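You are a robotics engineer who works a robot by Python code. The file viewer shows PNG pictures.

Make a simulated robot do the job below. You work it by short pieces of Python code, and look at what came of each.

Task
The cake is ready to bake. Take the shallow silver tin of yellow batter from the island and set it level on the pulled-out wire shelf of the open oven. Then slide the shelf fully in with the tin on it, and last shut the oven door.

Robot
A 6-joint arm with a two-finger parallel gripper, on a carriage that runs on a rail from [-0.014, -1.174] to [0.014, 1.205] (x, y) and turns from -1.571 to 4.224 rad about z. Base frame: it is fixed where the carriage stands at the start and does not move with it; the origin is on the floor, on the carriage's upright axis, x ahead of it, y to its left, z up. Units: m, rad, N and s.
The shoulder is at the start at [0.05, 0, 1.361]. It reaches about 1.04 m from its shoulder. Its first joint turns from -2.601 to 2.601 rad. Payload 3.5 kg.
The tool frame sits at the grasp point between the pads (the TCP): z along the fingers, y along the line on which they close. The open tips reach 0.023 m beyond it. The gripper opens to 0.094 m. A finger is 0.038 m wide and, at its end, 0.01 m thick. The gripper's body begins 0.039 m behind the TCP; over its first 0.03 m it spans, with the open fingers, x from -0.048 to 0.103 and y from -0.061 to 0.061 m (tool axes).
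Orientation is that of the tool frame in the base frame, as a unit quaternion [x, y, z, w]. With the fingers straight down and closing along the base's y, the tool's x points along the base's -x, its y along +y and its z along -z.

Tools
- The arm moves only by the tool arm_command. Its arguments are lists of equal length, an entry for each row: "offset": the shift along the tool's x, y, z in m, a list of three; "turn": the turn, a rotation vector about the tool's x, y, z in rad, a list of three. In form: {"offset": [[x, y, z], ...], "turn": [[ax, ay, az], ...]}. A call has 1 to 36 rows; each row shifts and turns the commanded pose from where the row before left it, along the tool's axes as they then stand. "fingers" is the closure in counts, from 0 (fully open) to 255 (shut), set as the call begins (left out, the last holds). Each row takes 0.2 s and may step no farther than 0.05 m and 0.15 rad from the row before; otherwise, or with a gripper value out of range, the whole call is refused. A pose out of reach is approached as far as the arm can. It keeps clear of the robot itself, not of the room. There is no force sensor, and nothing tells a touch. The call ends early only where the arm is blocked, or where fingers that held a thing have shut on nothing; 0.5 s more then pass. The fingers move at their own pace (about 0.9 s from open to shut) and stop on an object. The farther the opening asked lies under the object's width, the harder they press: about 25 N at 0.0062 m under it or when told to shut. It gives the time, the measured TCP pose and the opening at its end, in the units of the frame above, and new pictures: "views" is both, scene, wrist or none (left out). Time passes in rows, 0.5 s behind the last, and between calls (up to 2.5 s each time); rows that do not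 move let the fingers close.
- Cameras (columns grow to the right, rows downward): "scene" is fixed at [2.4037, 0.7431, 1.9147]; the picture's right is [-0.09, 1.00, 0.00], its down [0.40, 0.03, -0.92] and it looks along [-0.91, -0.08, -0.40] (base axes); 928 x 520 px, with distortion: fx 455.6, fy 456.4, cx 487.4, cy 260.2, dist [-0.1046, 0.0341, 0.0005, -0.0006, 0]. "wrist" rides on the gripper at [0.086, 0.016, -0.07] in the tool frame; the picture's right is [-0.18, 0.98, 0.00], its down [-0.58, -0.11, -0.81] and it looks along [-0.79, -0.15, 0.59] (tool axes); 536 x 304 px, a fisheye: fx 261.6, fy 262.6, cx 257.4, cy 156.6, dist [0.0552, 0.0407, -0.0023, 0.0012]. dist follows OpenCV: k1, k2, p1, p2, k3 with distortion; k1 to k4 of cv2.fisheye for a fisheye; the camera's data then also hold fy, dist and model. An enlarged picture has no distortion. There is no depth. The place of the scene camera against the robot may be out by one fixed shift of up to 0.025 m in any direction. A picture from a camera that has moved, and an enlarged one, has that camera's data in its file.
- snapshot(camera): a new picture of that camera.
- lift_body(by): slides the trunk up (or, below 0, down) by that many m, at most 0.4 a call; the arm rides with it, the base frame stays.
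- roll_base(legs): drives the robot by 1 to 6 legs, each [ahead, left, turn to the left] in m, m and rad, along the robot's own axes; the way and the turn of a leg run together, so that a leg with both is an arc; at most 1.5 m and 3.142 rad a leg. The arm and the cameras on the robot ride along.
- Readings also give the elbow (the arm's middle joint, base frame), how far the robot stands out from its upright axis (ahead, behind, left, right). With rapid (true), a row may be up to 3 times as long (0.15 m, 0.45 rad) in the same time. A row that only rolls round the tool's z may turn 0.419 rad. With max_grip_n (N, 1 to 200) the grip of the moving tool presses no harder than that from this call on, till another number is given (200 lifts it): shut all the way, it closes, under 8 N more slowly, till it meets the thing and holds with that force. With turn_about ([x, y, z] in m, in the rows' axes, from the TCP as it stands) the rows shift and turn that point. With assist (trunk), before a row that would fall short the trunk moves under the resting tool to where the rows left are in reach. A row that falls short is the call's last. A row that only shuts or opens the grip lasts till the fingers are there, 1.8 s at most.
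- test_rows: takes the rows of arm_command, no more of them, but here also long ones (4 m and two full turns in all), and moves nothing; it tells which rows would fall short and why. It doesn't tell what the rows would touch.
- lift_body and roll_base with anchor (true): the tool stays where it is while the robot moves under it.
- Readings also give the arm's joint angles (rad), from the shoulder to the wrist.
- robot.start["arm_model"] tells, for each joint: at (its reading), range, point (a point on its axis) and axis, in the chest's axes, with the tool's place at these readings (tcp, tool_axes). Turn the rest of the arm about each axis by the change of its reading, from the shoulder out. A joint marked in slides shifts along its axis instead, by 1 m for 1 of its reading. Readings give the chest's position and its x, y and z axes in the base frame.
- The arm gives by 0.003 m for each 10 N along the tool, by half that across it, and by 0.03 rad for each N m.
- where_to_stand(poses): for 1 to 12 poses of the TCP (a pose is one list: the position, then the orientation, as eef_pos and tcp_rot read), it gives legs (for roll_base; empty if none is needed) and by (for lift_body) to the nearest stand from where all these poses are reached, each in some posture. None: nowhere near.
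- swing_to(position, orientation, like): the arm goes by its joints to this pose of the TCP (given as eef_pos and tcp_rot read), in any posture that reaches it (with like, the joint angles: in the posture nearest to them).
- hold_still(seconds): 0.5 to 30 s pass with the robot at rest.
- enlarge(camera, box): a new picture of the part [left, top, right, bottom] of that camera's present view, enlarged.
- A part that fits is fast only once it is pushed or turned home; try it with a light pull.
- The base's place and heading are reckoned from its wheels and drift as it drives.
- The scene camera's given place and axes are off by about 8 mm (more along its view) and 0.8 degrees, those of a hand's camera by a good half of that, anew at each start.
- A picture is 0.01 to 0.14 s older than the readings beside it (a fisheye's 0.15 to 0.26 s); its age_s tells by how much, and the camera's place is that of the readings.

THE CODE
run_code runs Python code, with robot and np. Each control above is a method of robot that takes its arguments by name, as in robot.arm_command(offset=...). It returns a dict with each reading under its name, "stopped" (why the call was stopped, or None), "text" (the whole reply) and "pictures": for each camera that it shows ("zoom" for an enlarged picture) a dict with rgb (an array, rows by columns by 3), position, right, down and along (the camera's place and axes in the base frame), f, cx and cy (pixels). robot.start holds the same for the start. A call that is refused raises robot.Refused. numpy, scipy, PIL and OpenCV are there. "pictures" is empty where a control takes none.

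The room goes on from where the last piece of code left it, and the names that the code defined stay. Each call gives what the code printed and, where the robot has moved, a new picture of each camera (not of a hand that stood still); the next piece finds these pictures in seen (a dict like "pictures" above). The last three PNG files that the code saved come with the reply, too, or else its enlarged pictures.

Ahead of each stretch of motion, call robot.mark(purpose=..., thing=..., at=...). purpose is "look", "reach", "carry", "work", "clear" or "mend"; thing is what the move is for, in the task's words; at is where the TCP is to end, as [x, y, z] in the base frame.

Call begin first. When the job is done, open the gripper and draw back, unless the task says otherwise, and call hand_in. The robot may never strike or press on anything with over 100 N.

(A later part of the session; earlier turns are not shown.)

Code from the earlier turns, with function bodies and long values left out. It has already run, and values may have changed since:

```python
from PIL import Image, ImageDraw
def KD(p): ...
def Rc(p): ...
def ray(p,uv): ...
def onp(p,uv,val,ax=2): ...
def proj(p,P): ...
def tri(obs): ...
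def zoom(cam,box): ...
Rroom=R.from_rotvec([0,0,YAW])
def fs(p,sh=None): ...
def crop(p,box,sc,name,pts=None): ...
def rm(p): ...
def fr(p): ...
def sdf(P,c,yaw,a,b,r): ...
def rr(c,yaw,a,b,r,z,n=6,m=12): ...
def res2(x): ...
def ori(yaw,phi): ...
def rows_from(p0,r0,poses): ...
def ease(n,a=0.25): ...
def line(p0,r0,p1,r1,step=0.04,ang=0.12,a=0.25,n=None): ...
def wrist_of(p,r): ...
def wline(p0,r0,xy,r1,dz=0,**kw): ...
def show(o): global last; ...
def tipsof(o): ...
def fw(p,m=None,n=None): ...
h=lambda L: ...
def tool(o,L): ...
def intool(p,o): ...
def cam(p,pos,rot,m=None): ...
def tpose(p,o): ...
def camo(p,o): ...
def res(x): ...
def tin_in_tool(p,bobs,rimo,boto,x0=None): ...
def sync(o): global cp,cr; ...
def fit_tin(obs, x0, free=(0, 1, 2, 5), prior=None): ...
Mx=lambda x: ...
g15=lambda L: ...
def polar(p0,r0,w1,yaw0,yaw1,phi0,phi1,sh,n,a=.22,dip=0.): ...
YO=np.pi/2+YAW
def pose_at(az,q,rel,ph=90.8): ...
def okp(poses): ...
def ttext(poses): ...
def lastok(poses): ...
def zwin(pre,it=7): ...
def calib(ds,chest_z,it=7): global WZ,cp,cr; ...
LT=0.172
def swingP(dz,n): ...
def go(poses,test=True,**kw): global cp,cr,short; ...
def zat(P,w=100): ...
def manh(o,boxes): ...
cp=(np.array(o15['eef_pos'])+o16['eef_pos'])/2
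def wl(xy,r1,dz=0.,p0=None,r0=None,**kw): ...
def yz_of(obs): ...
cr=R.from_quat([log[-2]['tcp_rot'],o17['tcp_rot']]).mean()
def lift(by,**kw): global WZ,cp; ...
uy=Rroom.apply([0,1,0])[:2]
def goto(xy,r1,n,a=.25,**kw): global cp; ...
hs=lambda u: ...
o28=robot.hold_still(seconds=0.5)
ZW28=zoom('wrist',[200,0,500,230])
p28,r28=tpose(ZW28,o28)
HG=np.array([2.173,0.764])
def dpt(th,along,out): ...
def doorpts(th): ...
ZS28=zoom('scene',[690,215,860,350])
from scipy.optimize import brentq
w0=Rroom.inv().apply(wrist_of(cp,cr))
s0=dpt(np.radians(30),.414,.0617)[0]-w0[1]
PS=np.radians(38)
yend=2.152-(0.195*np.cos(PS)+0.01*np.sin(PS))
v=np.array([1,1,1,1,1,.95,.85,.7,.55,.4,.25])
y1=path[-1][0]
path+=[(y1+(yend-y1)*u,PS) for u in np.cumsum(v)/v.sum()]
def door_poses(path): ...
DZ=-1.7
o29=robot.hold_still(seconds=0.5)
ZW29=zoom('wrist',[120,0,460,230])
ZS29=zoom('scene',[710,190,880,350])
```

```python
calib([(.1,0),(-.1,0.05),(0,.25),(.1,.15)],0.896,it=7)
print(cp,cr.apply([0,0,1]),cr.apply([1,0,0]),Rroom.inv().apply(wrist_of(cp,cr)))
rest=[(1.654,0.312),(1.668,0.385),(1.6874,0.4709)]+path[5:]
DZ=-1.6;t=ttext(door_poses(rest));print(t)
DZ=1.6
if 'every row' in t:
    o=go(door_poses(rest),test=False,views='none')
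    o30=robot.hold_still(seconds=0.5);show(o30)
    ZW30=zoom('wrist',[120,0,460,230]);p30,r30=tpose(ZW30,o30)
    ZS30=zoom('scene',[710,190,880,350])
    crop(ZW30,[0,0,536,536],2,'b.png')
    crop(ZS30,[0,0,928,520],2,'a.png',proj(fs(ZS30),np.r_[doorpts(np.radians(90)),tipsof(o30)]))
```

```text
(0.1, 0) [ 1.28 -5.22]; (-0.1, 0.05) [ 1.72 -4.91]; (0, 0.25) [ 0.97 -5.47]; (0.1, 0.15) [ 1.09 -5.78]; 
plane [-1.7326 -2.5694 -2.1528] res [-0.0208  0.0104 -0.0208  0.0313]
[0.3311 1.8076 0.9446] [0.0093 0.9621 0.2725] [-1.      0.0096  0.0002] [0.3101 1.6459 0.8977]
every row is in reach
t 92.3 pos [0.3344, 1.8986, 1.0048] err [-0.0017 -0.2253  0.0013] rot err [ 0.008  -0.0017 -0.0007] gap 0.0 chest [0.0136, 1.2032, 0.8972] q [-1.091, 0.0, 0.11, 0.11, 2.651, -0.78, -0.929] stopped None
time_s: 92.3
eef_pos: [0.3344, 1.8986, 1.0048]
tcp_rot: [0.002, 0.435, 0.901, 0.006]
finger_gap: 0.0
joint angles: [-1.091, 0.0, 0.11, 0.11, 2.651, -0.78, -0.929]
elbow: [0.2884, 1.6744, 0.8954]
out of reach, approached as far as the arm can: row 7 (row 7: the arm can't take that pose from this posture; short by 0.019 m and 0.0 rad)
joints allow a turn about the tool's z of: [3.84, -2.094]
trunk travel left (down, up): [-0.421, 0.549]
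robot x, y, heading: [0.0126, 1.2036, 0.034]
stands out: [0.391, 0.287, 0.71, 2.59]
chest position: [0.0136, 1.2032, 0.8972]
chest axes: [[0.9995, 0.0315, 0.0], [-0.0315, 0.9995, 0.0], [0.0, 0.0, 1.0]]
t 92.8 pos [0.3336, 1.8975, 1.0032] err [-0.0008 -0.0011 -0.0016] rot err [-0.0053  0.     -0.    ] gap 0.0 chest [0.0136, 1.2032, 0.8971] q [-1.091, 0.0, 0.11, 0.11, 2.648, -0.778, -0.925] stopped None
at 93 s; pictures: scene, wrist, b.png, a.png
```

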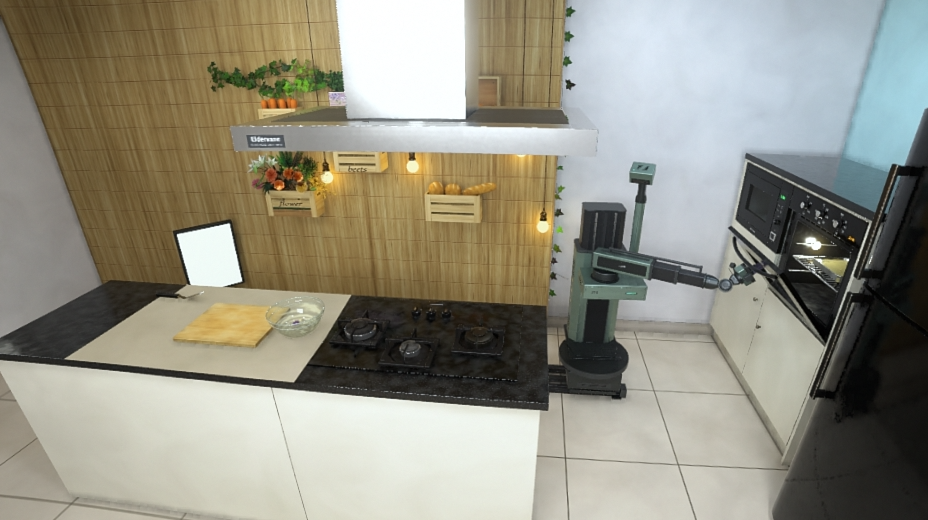

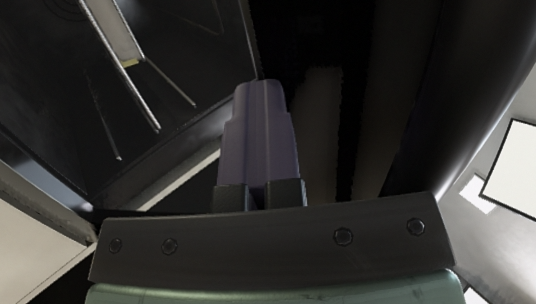

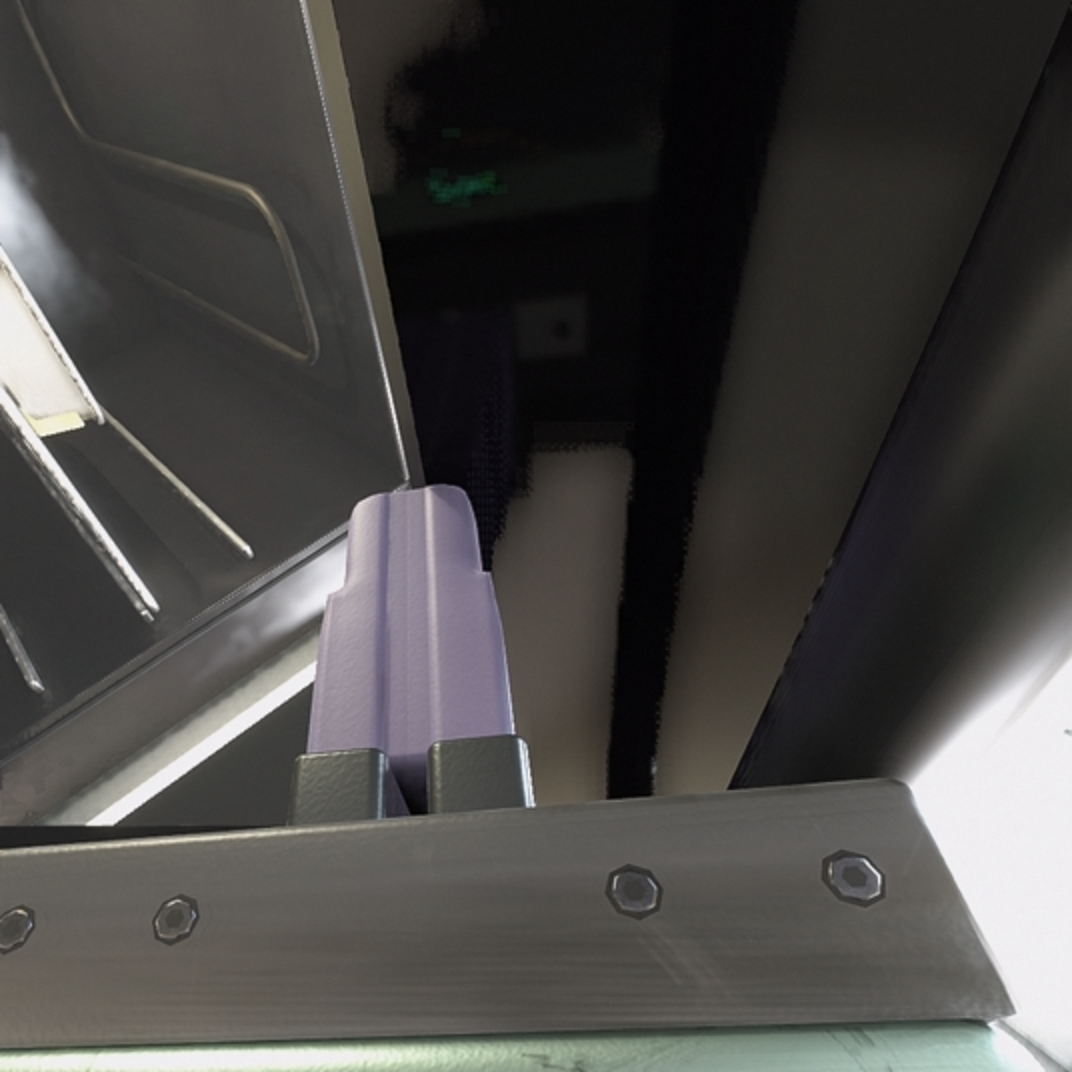

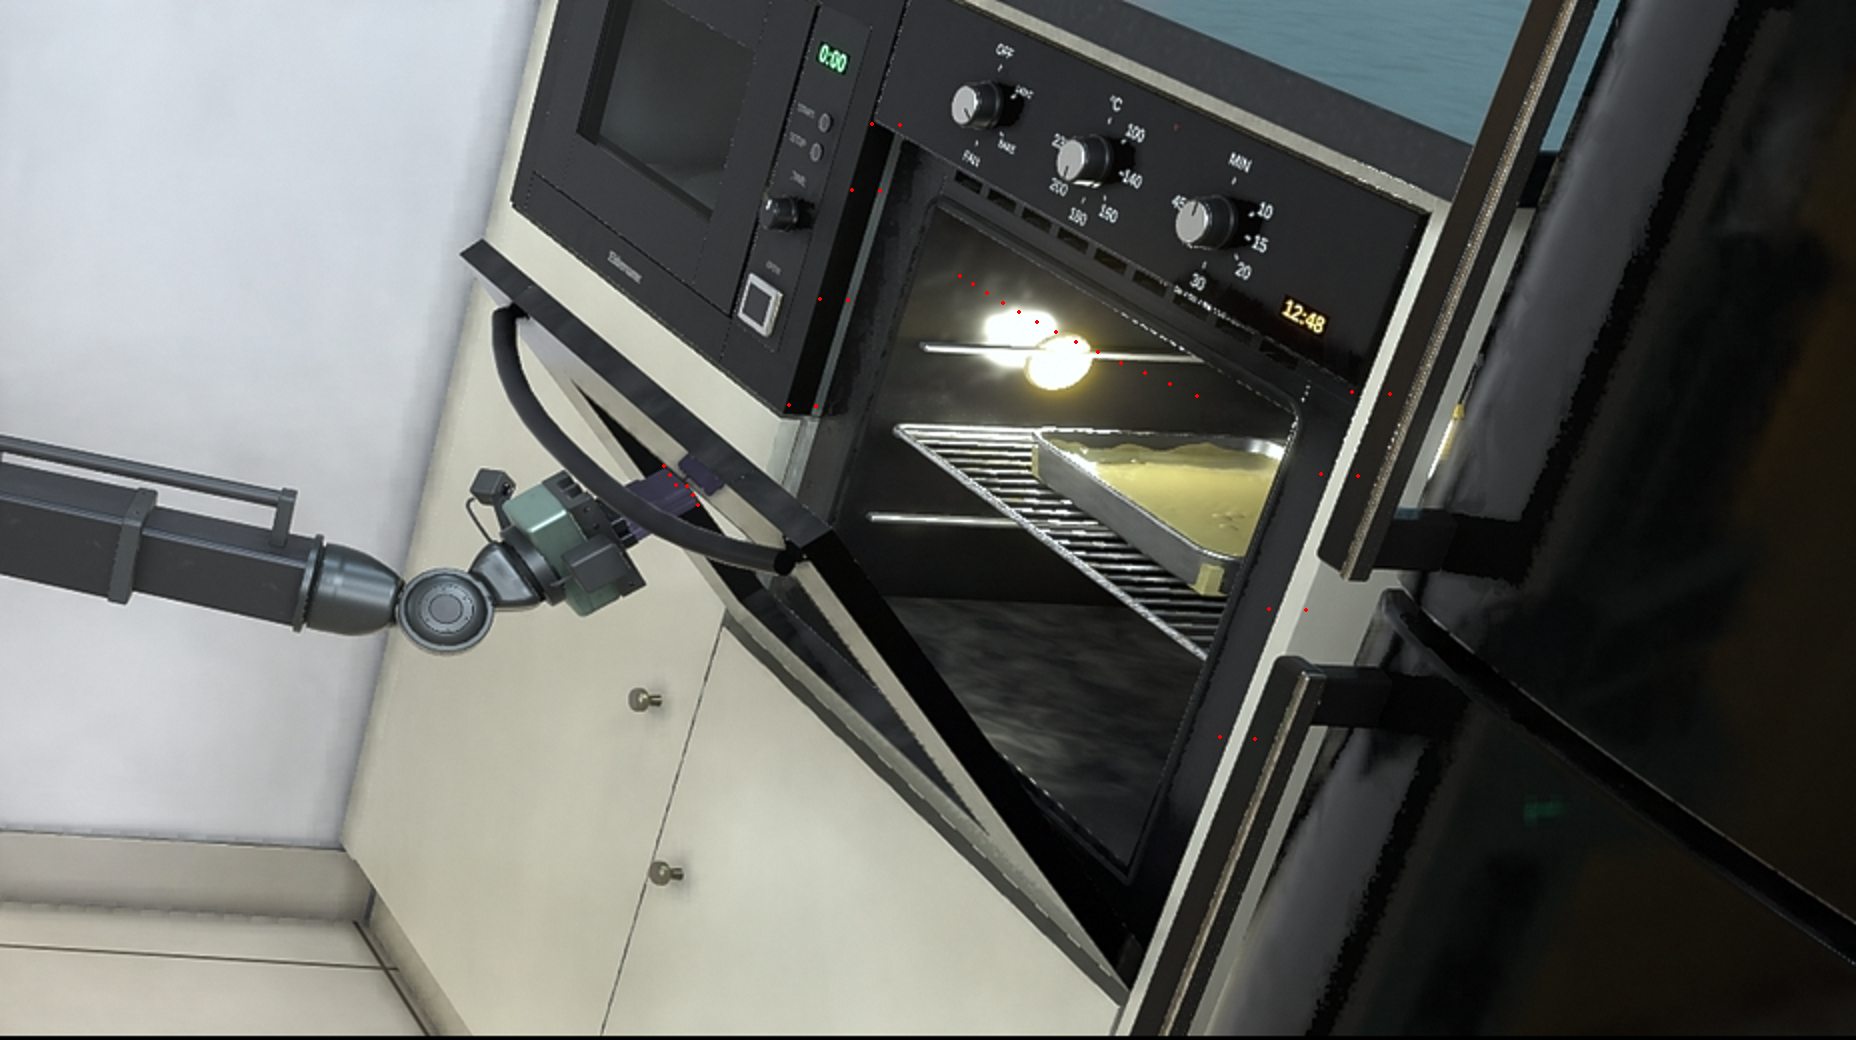

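```python
cp=(cp+o30['eef_pos'])/2
calib([(.1,0),(-.03,-0.1),(0,.22),(.1,.15)],0.897,it=7)
print(cp,cr.apply([0,0,1]),cr.apply([1,0,0]))
y1=Rroom.inv().apply(wrist_of(cp,cr))[1]
v=np.array([.55,1,1,1,1,.85,.65,.45,.25]);rest=[(y1+(yend-y1)*u,PS) for u in np.cumsum(v)/v.sum()]
DZ=-0.3
o=go(door_poses(rest),views='none')
o31=robot.hold_still(seconds=0.5);show(o31)
ZW31=zoom('wrist',[120,0,460,230]);p31,r31=tpose(ZW31,o31)
ZS31=zoom('scene',[710,190,880,350])
crop(ZW31,[0,0,536,536],2,'b.png')
crop(ZS31,[0,0,928,520],2,'a.png',proj(fs(ZS31),np.r_[doorpts(np.radians(90)),tipsof(o31)]))
```

```text
(0.1, 0) [ 4.28 -2.22]; (-0.03, -0.1) [ 3.97 -2.47]; (0, 0.22) [ 5.84 -0.84]; (0.1, 0.15) [ 5.09 -1.53]; 
plane [ 1.2487 -2.5833  5.5816] res [-0.0409  0.018  -0.0234  0.0463]
[0.334  1.8981 1.002 ] [0.0072 0.7865 0.6176] [-0.9999  0.0125 -0.0043]
t 94.5 pos [0.3347, 2.0884, 1.0025] err [-0.0014 -0.0355 -0.0001] rot err [ 0.0027  0.0073 -0.0007] gap 0.0 chest [0.0129, 1.2018, 0.895] q [-1.194, 0.0, 0.197, 0.199, 2.754, -0.733, -1.061] stopped None
time_s: 94.5
eef_pos: [0.3347, 2.0884, 1.0025]
tcp_rot: [0.006, 0.437, 0.899, 0.004]
finger_gap: 0.0
joint angles: [-1.194, 0.0, 0.197, 0.199, 2.754, -0.733, -1.061]
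elbow: [0.3008, 1.8579, 0.8963]
out of reach, approached as far as the arm can: row 7 (row 7: the arm can't take that pose from this posture; short by 0.011 m and 0.0 rad)
joints allow a turn about the tool's z of: [4.014, -1.92]
trunk travel left (down, up): [-0.421, 0.549]
robot x, y, heading: [0.0126, 1.2036, 0.034]
stands out: [0.396, 0.287, 0.9, 2.59]
chest position: [0.0129, 1.2018, 0.895]
chest axes: [[0.9995, 0.0316, 0.0], [-0.0316, 0.9995, 0.0], [0.0, 0.0, 1.0]]
t 95.0 pos [0.3363, 2.088, 1.0013] err [ 0.0016 -0.0004 -0.0012] rot err [-0.      0.0001 -0.0045] gap 0.0 chest [0.0129, 1.2017, 0.8951] q [-1.194, 0.0, 0.197, 0.197, 2.754, -0.731, -1.061] stopped None
at 95 s; pictures: scene, wrist, b.png, a.png
```

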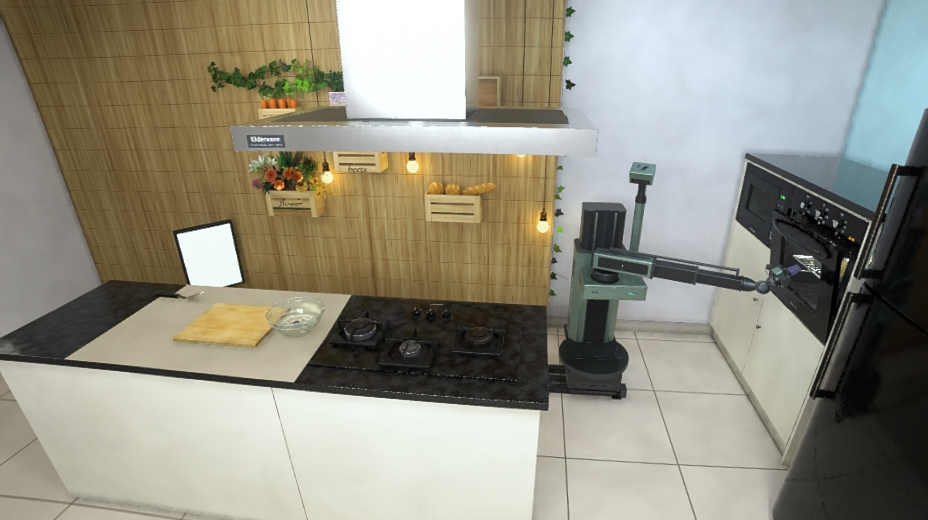

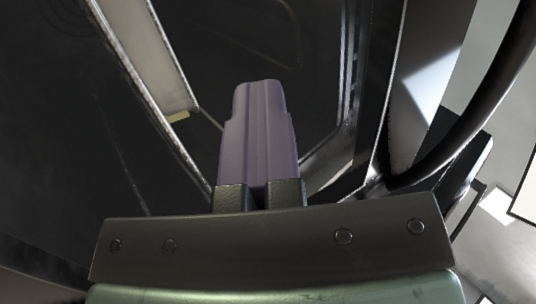

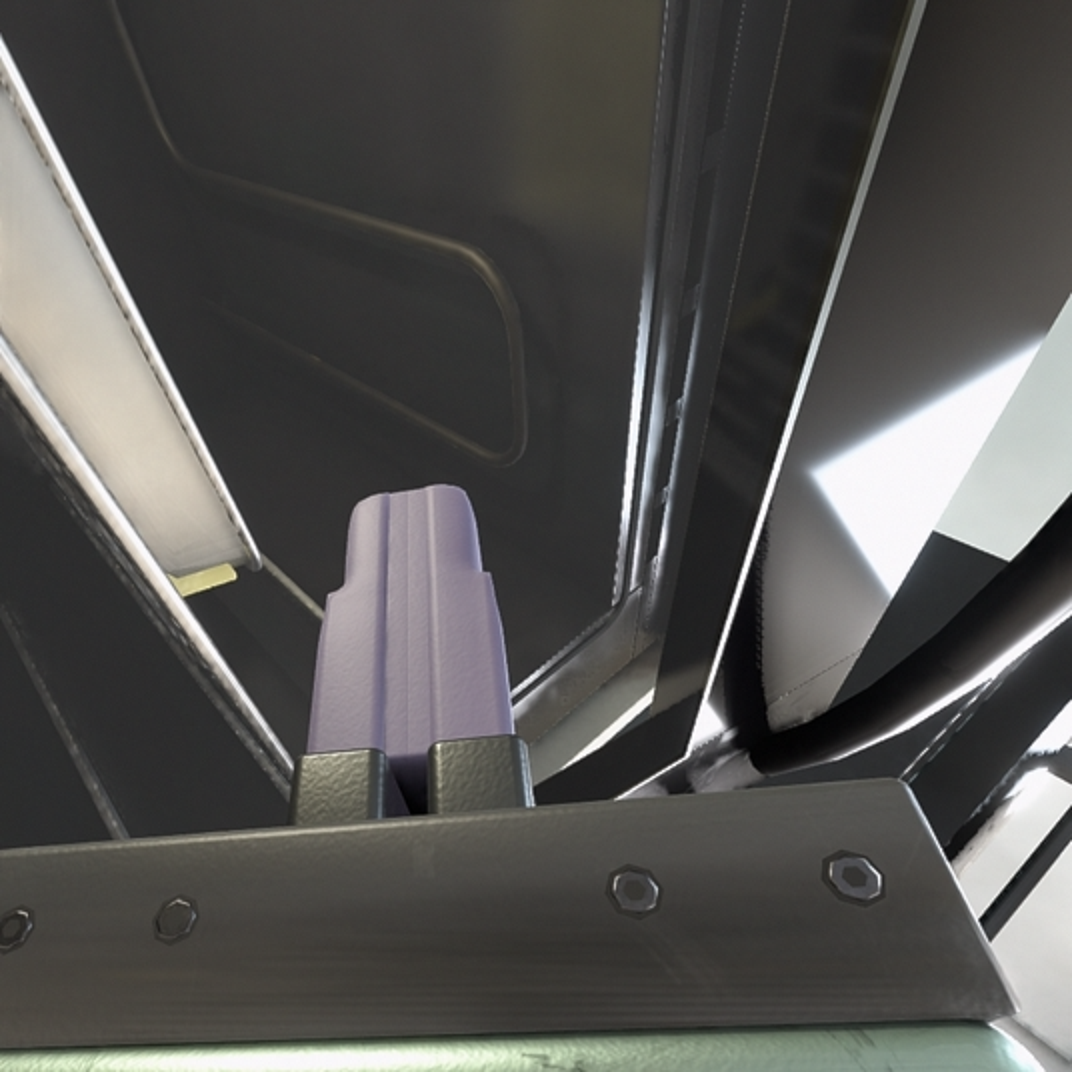

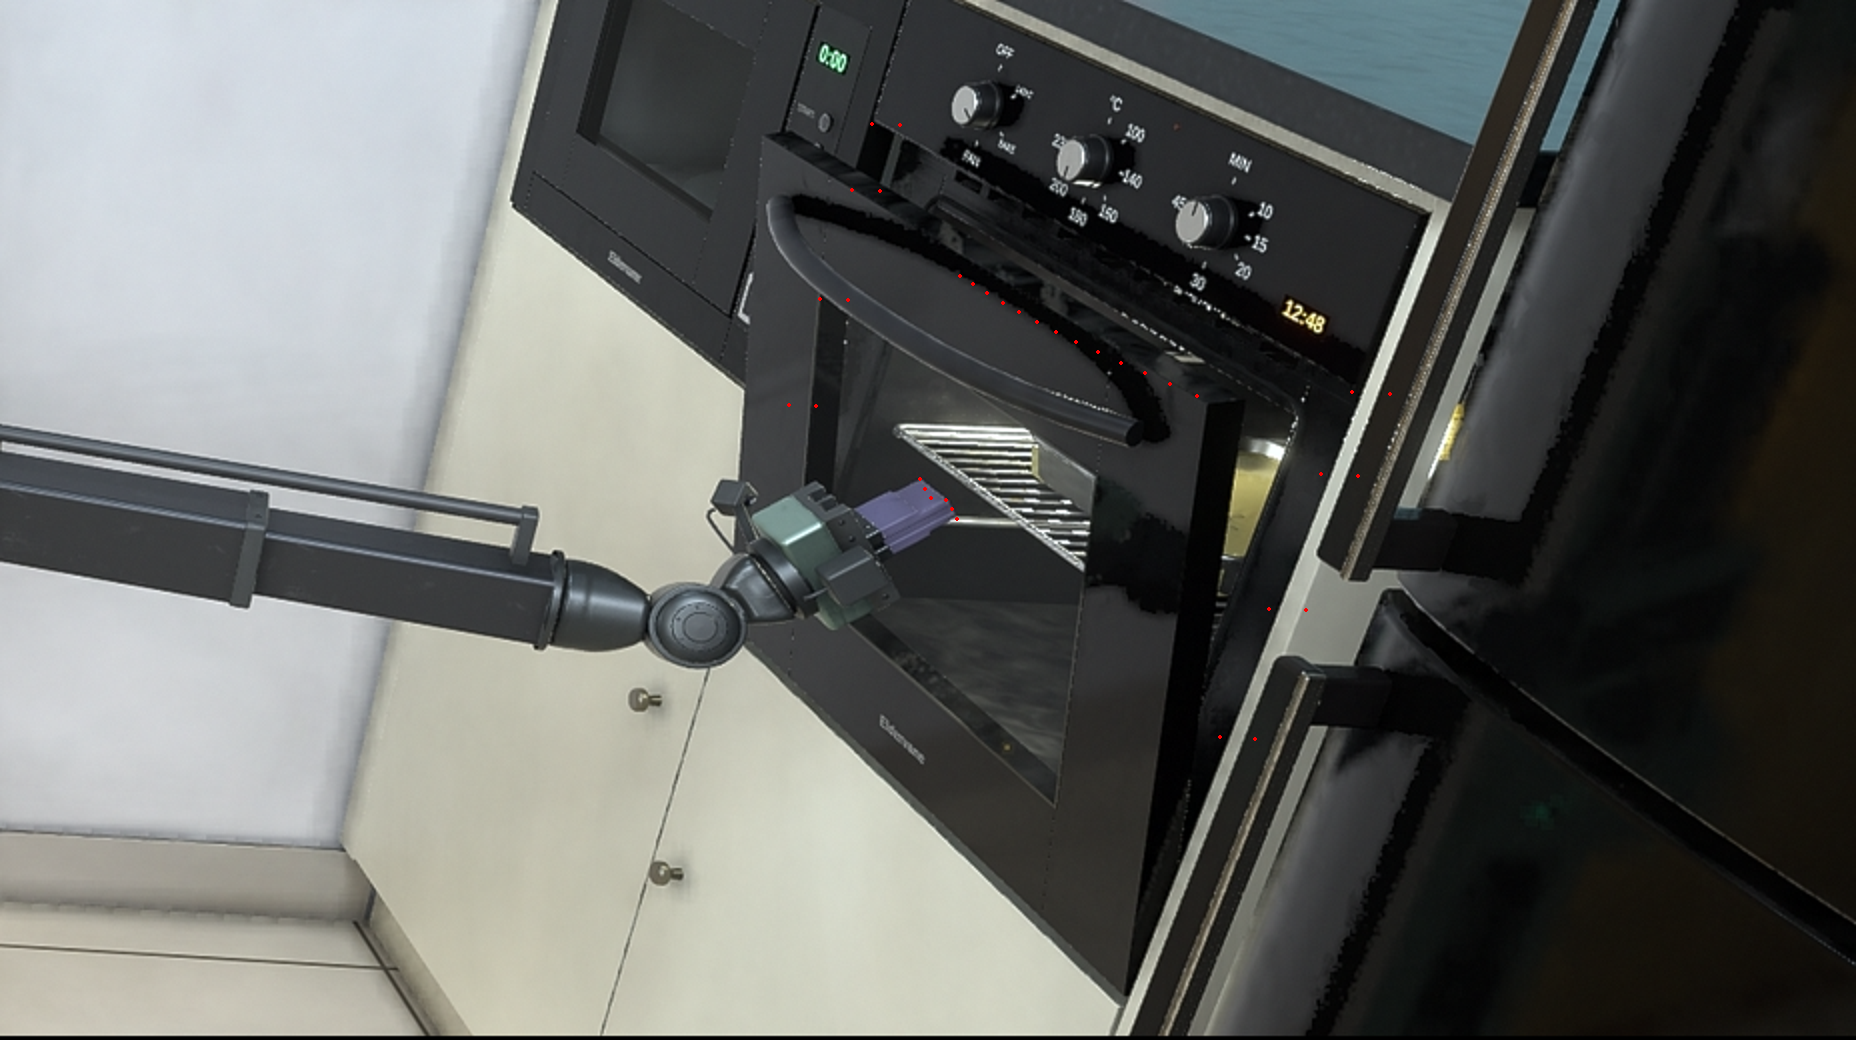

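```python
a=onp(fr(ZS31),h((762,139)),-0.008,0);b=onp(fr(ZS31),h((1207,405)),0.59,0)
left=2.164-(a[1]+b[1])/2;print(a,b,'left at the fingertips',left*0.245/0.455)
cp=(cp+o31['eef_pos'])/2
calib([(.1,0),(-.03,-0.1),(0,.05),(.1,-.2)],0.895,it=7)
y1=Rroom.inv().apply(wrist_of(cp,cr))[1];d=min(left*0.245/0.455,0.052)+0.004
print(y1,d)
rest=[(y1+d*u,PS) for u in(.3,.62,.86,1)]
DZ=-0.8
o=go(door_poses(rest),views='none')
o32=robot.hold_still(seconds=0.5);show(o32)
ZW32=zoom('wrist',[200,0,536,260]);p32,r32=tpose(ZW32,o32)
ZS32=zoom('scene',[710,190,880,350])
crop(ZW32,[0,0,536,536],2,'b.png')
crop(ZS32,[0,0,928,520],2,'a.png',proj(fs(ZS32),np.r_[doorpts(np.radians(90)),tipsof(o32)]))
```

```text
[-0.008   2.0797  1.207 ] [0.59   2.0793 1.2099] left at the fingertips 0.04551756501020267
(0.1, 0) [ 0.22 -6.41]; (-0.03, -0.1) [ 0.34 -6.28]; (0, 0.05) [ 0.72 -5.91]; (0.1, -0.2) [ 0.22 -6.16]; 
plane [-2.8047 -1.3666  0.6959] res [ 0.1524  0.1355 -0.1761 -0.1118]
1.9566798080813579 0.04951756501020267
t 95.6 pos [0.3366, 2.0958, 1.0015] err [ 0.0003 -0.0421  0.0014] rot err [-0.0036  0.0055  0.0002] gap 0.0 chest [0.0147, 1.2028, 0.896] q [-1.196, 0.0, 0.201, 0.201, 2.747, -0.726, -1.056] stopped None
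time_s: 95.6
eef_pos: [0.3366, 2.0958, 1.0015]
tcp_rot: [0.005, 0.44, 0.898, 0.004]
finger_gap: 0.0
joint angles: [-1.196, 0.0, 0.201, 0.201, 2.747, -0.726, -1.056]
elbow: [0.301, 1.8641, 0.8981]
out of reach, approached as far as the arm can: row 1 (row 1: the arm can't take that pose from this posture; short by 0.008 m and 0.0 rad)
joints allow a turn about the tool's z of: [4.014, -1.92]
trunk travel left (down, up): [-0.421, 0.549]
robot x, y, heading: [0.0126, 1.2035, 0.034]
stands out: [0.398, 0.287, 0.907, 2.59]
chest position: [0.0147, 1.2028, 0.896]
chest axes: [[0.9995, 0.0315, 0.0], [-0.0315, 0.9995, 0.0001], [0.0, -0.0001, 1.0]]
t 96.1 pos [0.3366, 2.0958, 1.0015] err [0. 0. 0.] rot err [0. 0. 0.] gap 0.0 chest [0.0147, 1.2028, 0.896] q [-1.196, 0.0, 0.201, 0.201, 2.747, -0.724, -1.058] stopped None
at 96 s; pictures: scene, wrist, b.png, a.png
```

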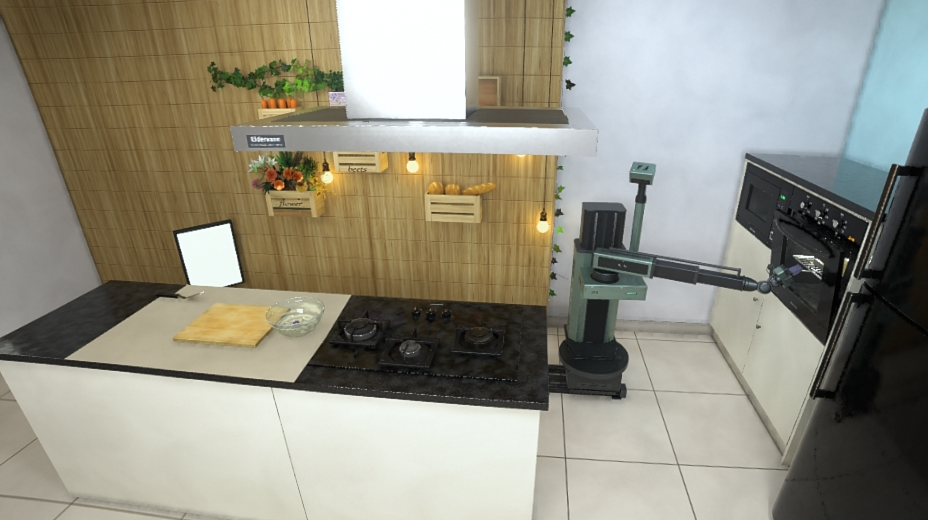

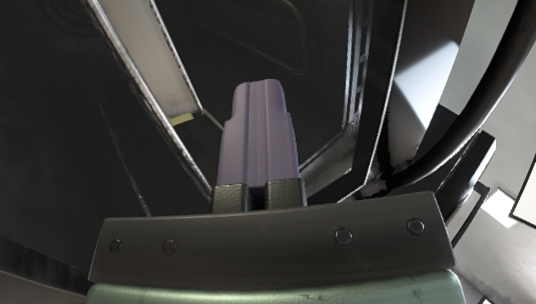

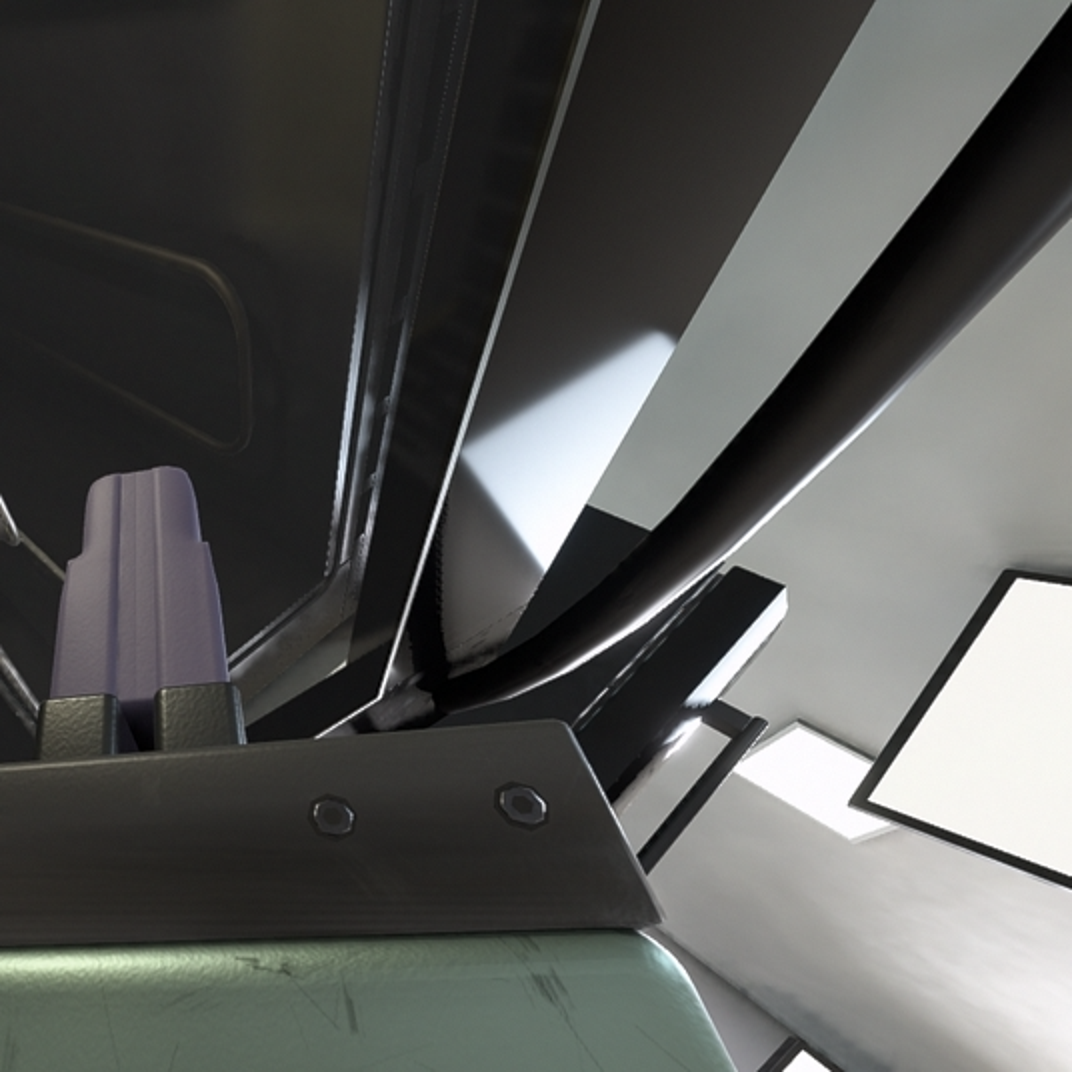

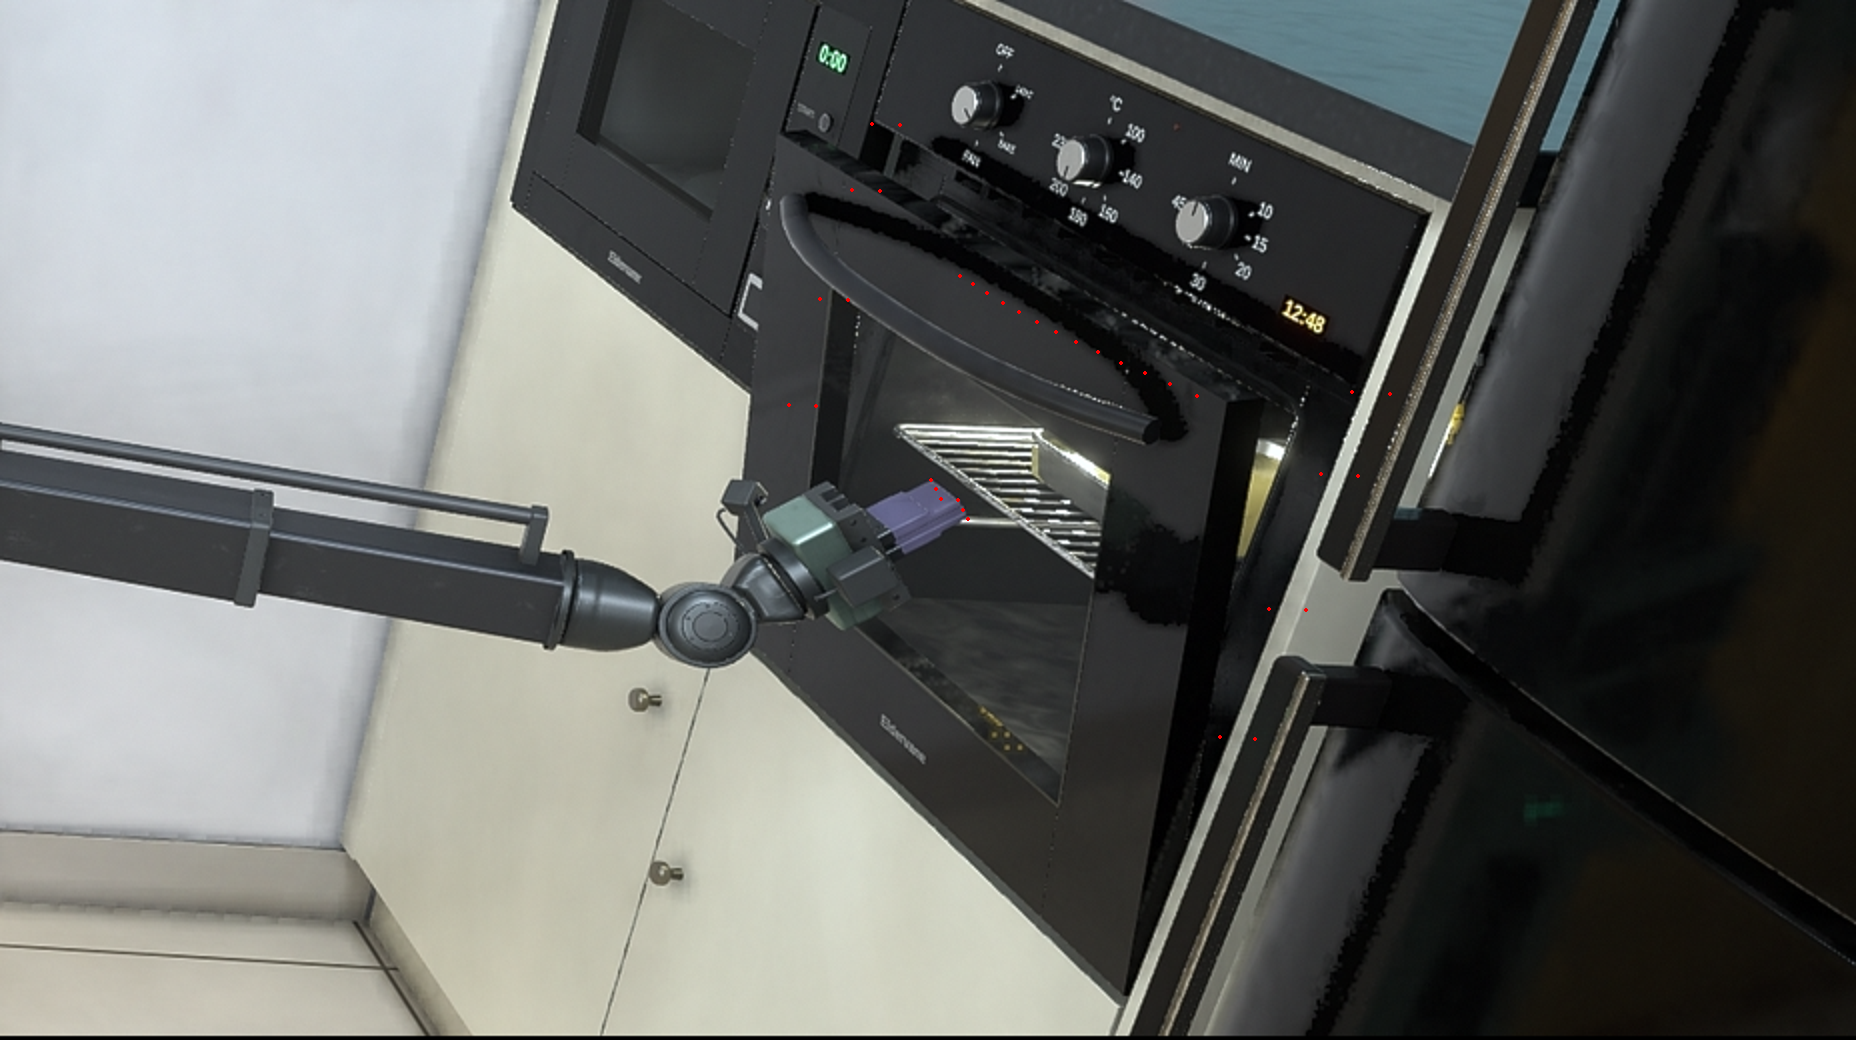

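```python
for k in range(3):
    d=2.139-cp[1]
    if d<0.003: break
    o=go([(cp+np.r_[uy,0]*d*u,cr) for u in((.42,.8,1) if d>.02 else (1,))],test=False,views='none')
    if not short or o['stopped']: break
o33=robot.hold_still(seconds=0.5);show(o33)
ZW33=zoom('wrist',[200,0,536,260]);p33,r33=tpose(ZW33,o33)
ZS33=zoom('scene',[710,190,880,350])
crop(ZW33,[0,0,536,536],2,'b.png')
crop(ZS33,[0,0,928,520],2,'a.png',proj(fs(ZS33),np.r_[doorpts(np.radians(90)),tipsof(o33)]))
```

```text
t 96.7 pos [0.3367, 2.1228, 1.002] err [-0.0004 -0.0162  0.0005] rot err [ 0.0017 -0.0107 -0.0037] gap 0.0 chest [0.0147, 1.2029, 0.896] q [-1.206, 0.0, 0.215, 0.215, 2.752, -0.726, -1.073] stopped None
time_s: 96.7
eef_pos: [0.3367, 2.1228, 1.002]
tcp_rot: [0.001, 0.439, 0.898, 0.008]
finger_gap: 0.0
joint angles: [-1.206, 0.0, 0.215, 0.215, 2.752, -0.726, -1.073]
elbow: [0.3029, 1.8936, 0.8979]
out of reach, approached as far as the arm can: row 2 (row 2: the arm is stretched; short by 0.008 m and 0.0 rad)
joints allow a turn about the tool's z of: [4.014, -1.92]
trunk travel left (down, up): [-0.421, 0.549]
robot x, y, heading: [0.0126, 1.2036, 0.034]
stands out: [0.399, 0.287, 0.934, 2.59]
chest position: [0.0147, 1.2029, 0.896]
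chest axes: [[0.9995, 0.0314, 0.0], [-0.0314, 0.9995, 0.0], [0.0, 0.0, 1.0]]
t 97.3 pos [0.3362, 2.1367, 1.002] err [-0.0007 -0.0023  0.    ] rot err [-0.0018  0.0027  0.0054] gap 0.0 chest [0.0146, 1.2026, 0.8959] q [-1.211, 0.0, 0.22, 0.22, 2.756, -0.723, -1.08] stopped None
t 97.8 pos [0.3362, 2.1367, 1.002] err [-0.0007 -0.0023  0.    ] rot err [-0.0018  0.0027  0.0054] gap 0.0 chest [0.0147, 1.2026, 0.896] q [-1.211, 0.0, 0.22, 0.22, 2.756, -0.721, -1.079] stopped None
at 98 s; pictures: scene, wrist, b.png, a.png
```

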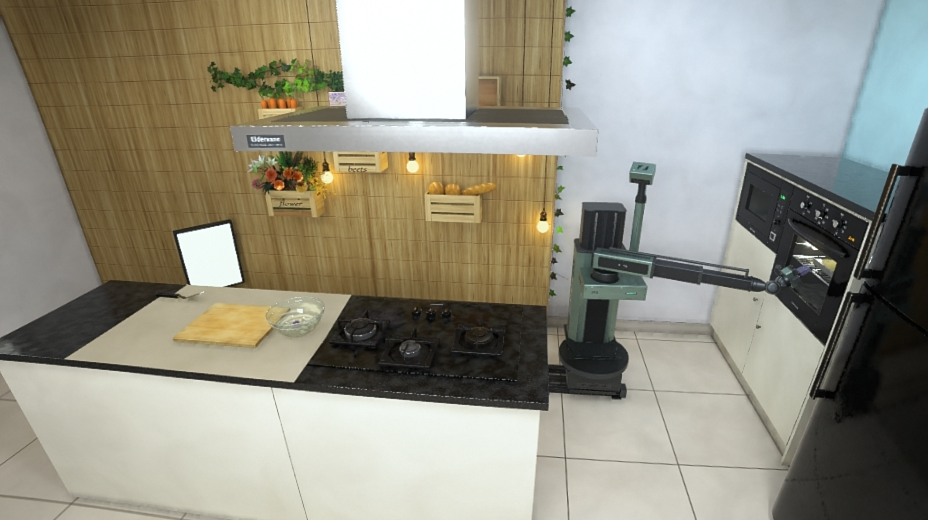

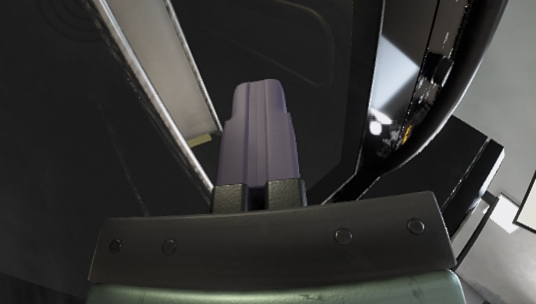

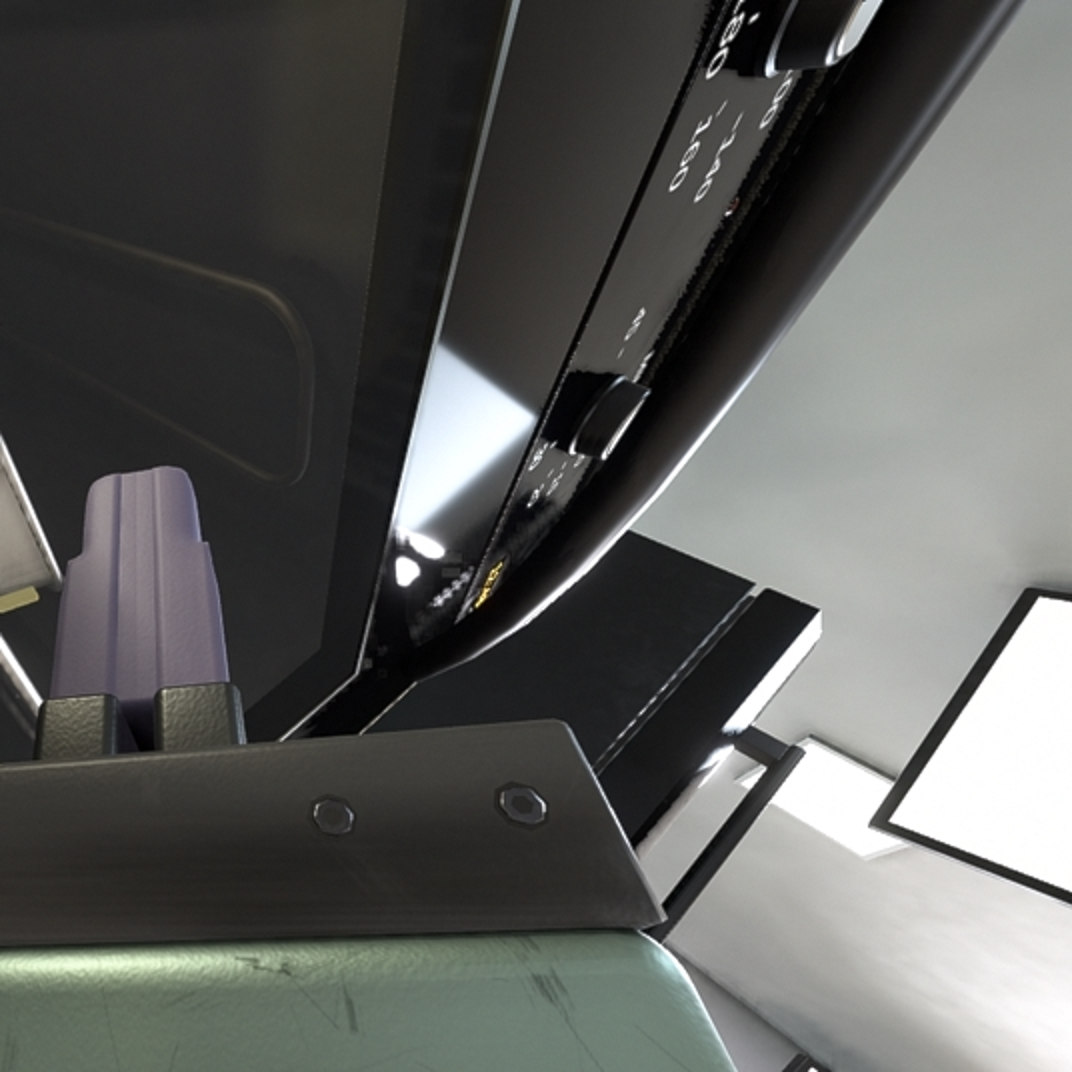

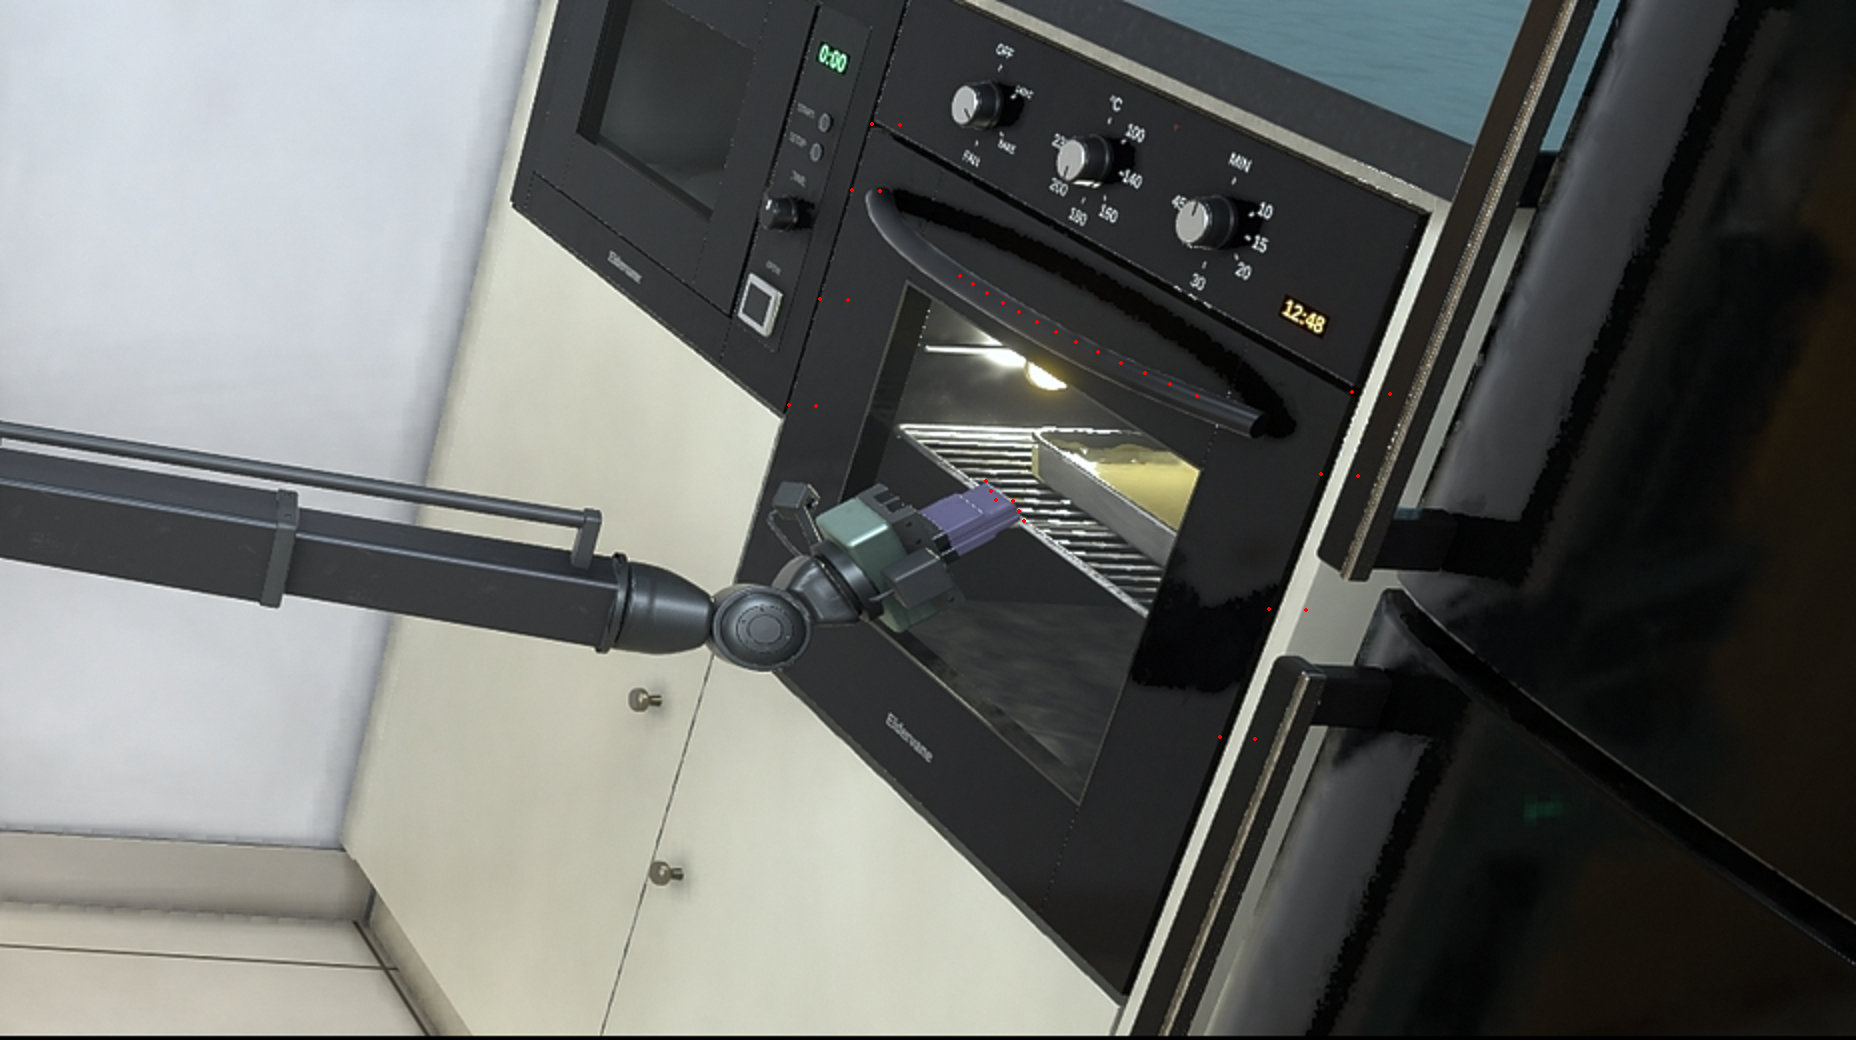

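```python
robot.mark(purpose='clear',thing='oven door',at=[0.334,1.93,1.002])
U=np.r_[uy,0]
o=go([(cp-U*d,cr) for d in(.03,.075)],test=False,views='none')
for k in range(4):
    d=cp[1]-1.93
    if d<0.05: break
    n=int(np.ceil(d/0.04));kw=dict(fingers=0) if cp[1]<2.10 else {}
    o=go([(cp-U*d*(i+1)/n,cr) for i in range(n)],test=False,views='none',**kw)
o34=robot.hold_still(seconds=1.5);show(o34)
ZS34=zoom('scene',[710,190,880,350]);Zi=zoom('scene',[150,270,560,400]);Zf=zoom('scene',[530,320,830,490])
crop(ZS34,[0,0,928,520],2,'a.png',proj(fs(ZS34),doorpts(np.radians(90))));Image.fromarray(Zi['rgb']).resize((1624,910)).save('b.png');Image.fromarray(Zf['rgb']).save('c.png')
```

```text
t 99.0 pos [0.336, 2.0651, 1.0014] err [-0.      0.0011 -0.0006] rot err [0.     0.0018 0.0036] gap 0.0 chest [0.0147, 1.2028, 0.896] q [-1.18, 0.0, 0.187, 0.187, 2.728, -0.735, -1.04] stopped None
t 100.8 pos [0.3313, 1.9327, 1.0022] err [-0.0031  0.0027  0.0002] rot err [0.0027 0.0035 0.0027] gap 0.0939 chest [0.0147, 1.2028, 0.8957] q [-1.115, 0.0, 0.126, 0.126, 2.669, -0.764, -0.955] stopped None
t 102.3 pos [0.3313, 1.9327, 1.0022] err [-0.0031  0.0027  0.0002] rot err [0.0027 0.0035 0.0027] gap 0.0939 chest [0.0147, 1.2028, 0.8957] q [-1.115, 0.0, 0.126, 0.126, 2.669, -0.764, -0.955] stopped None
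at 102 s; pictures: scene, wrist, a.png, b.png, c.png
```

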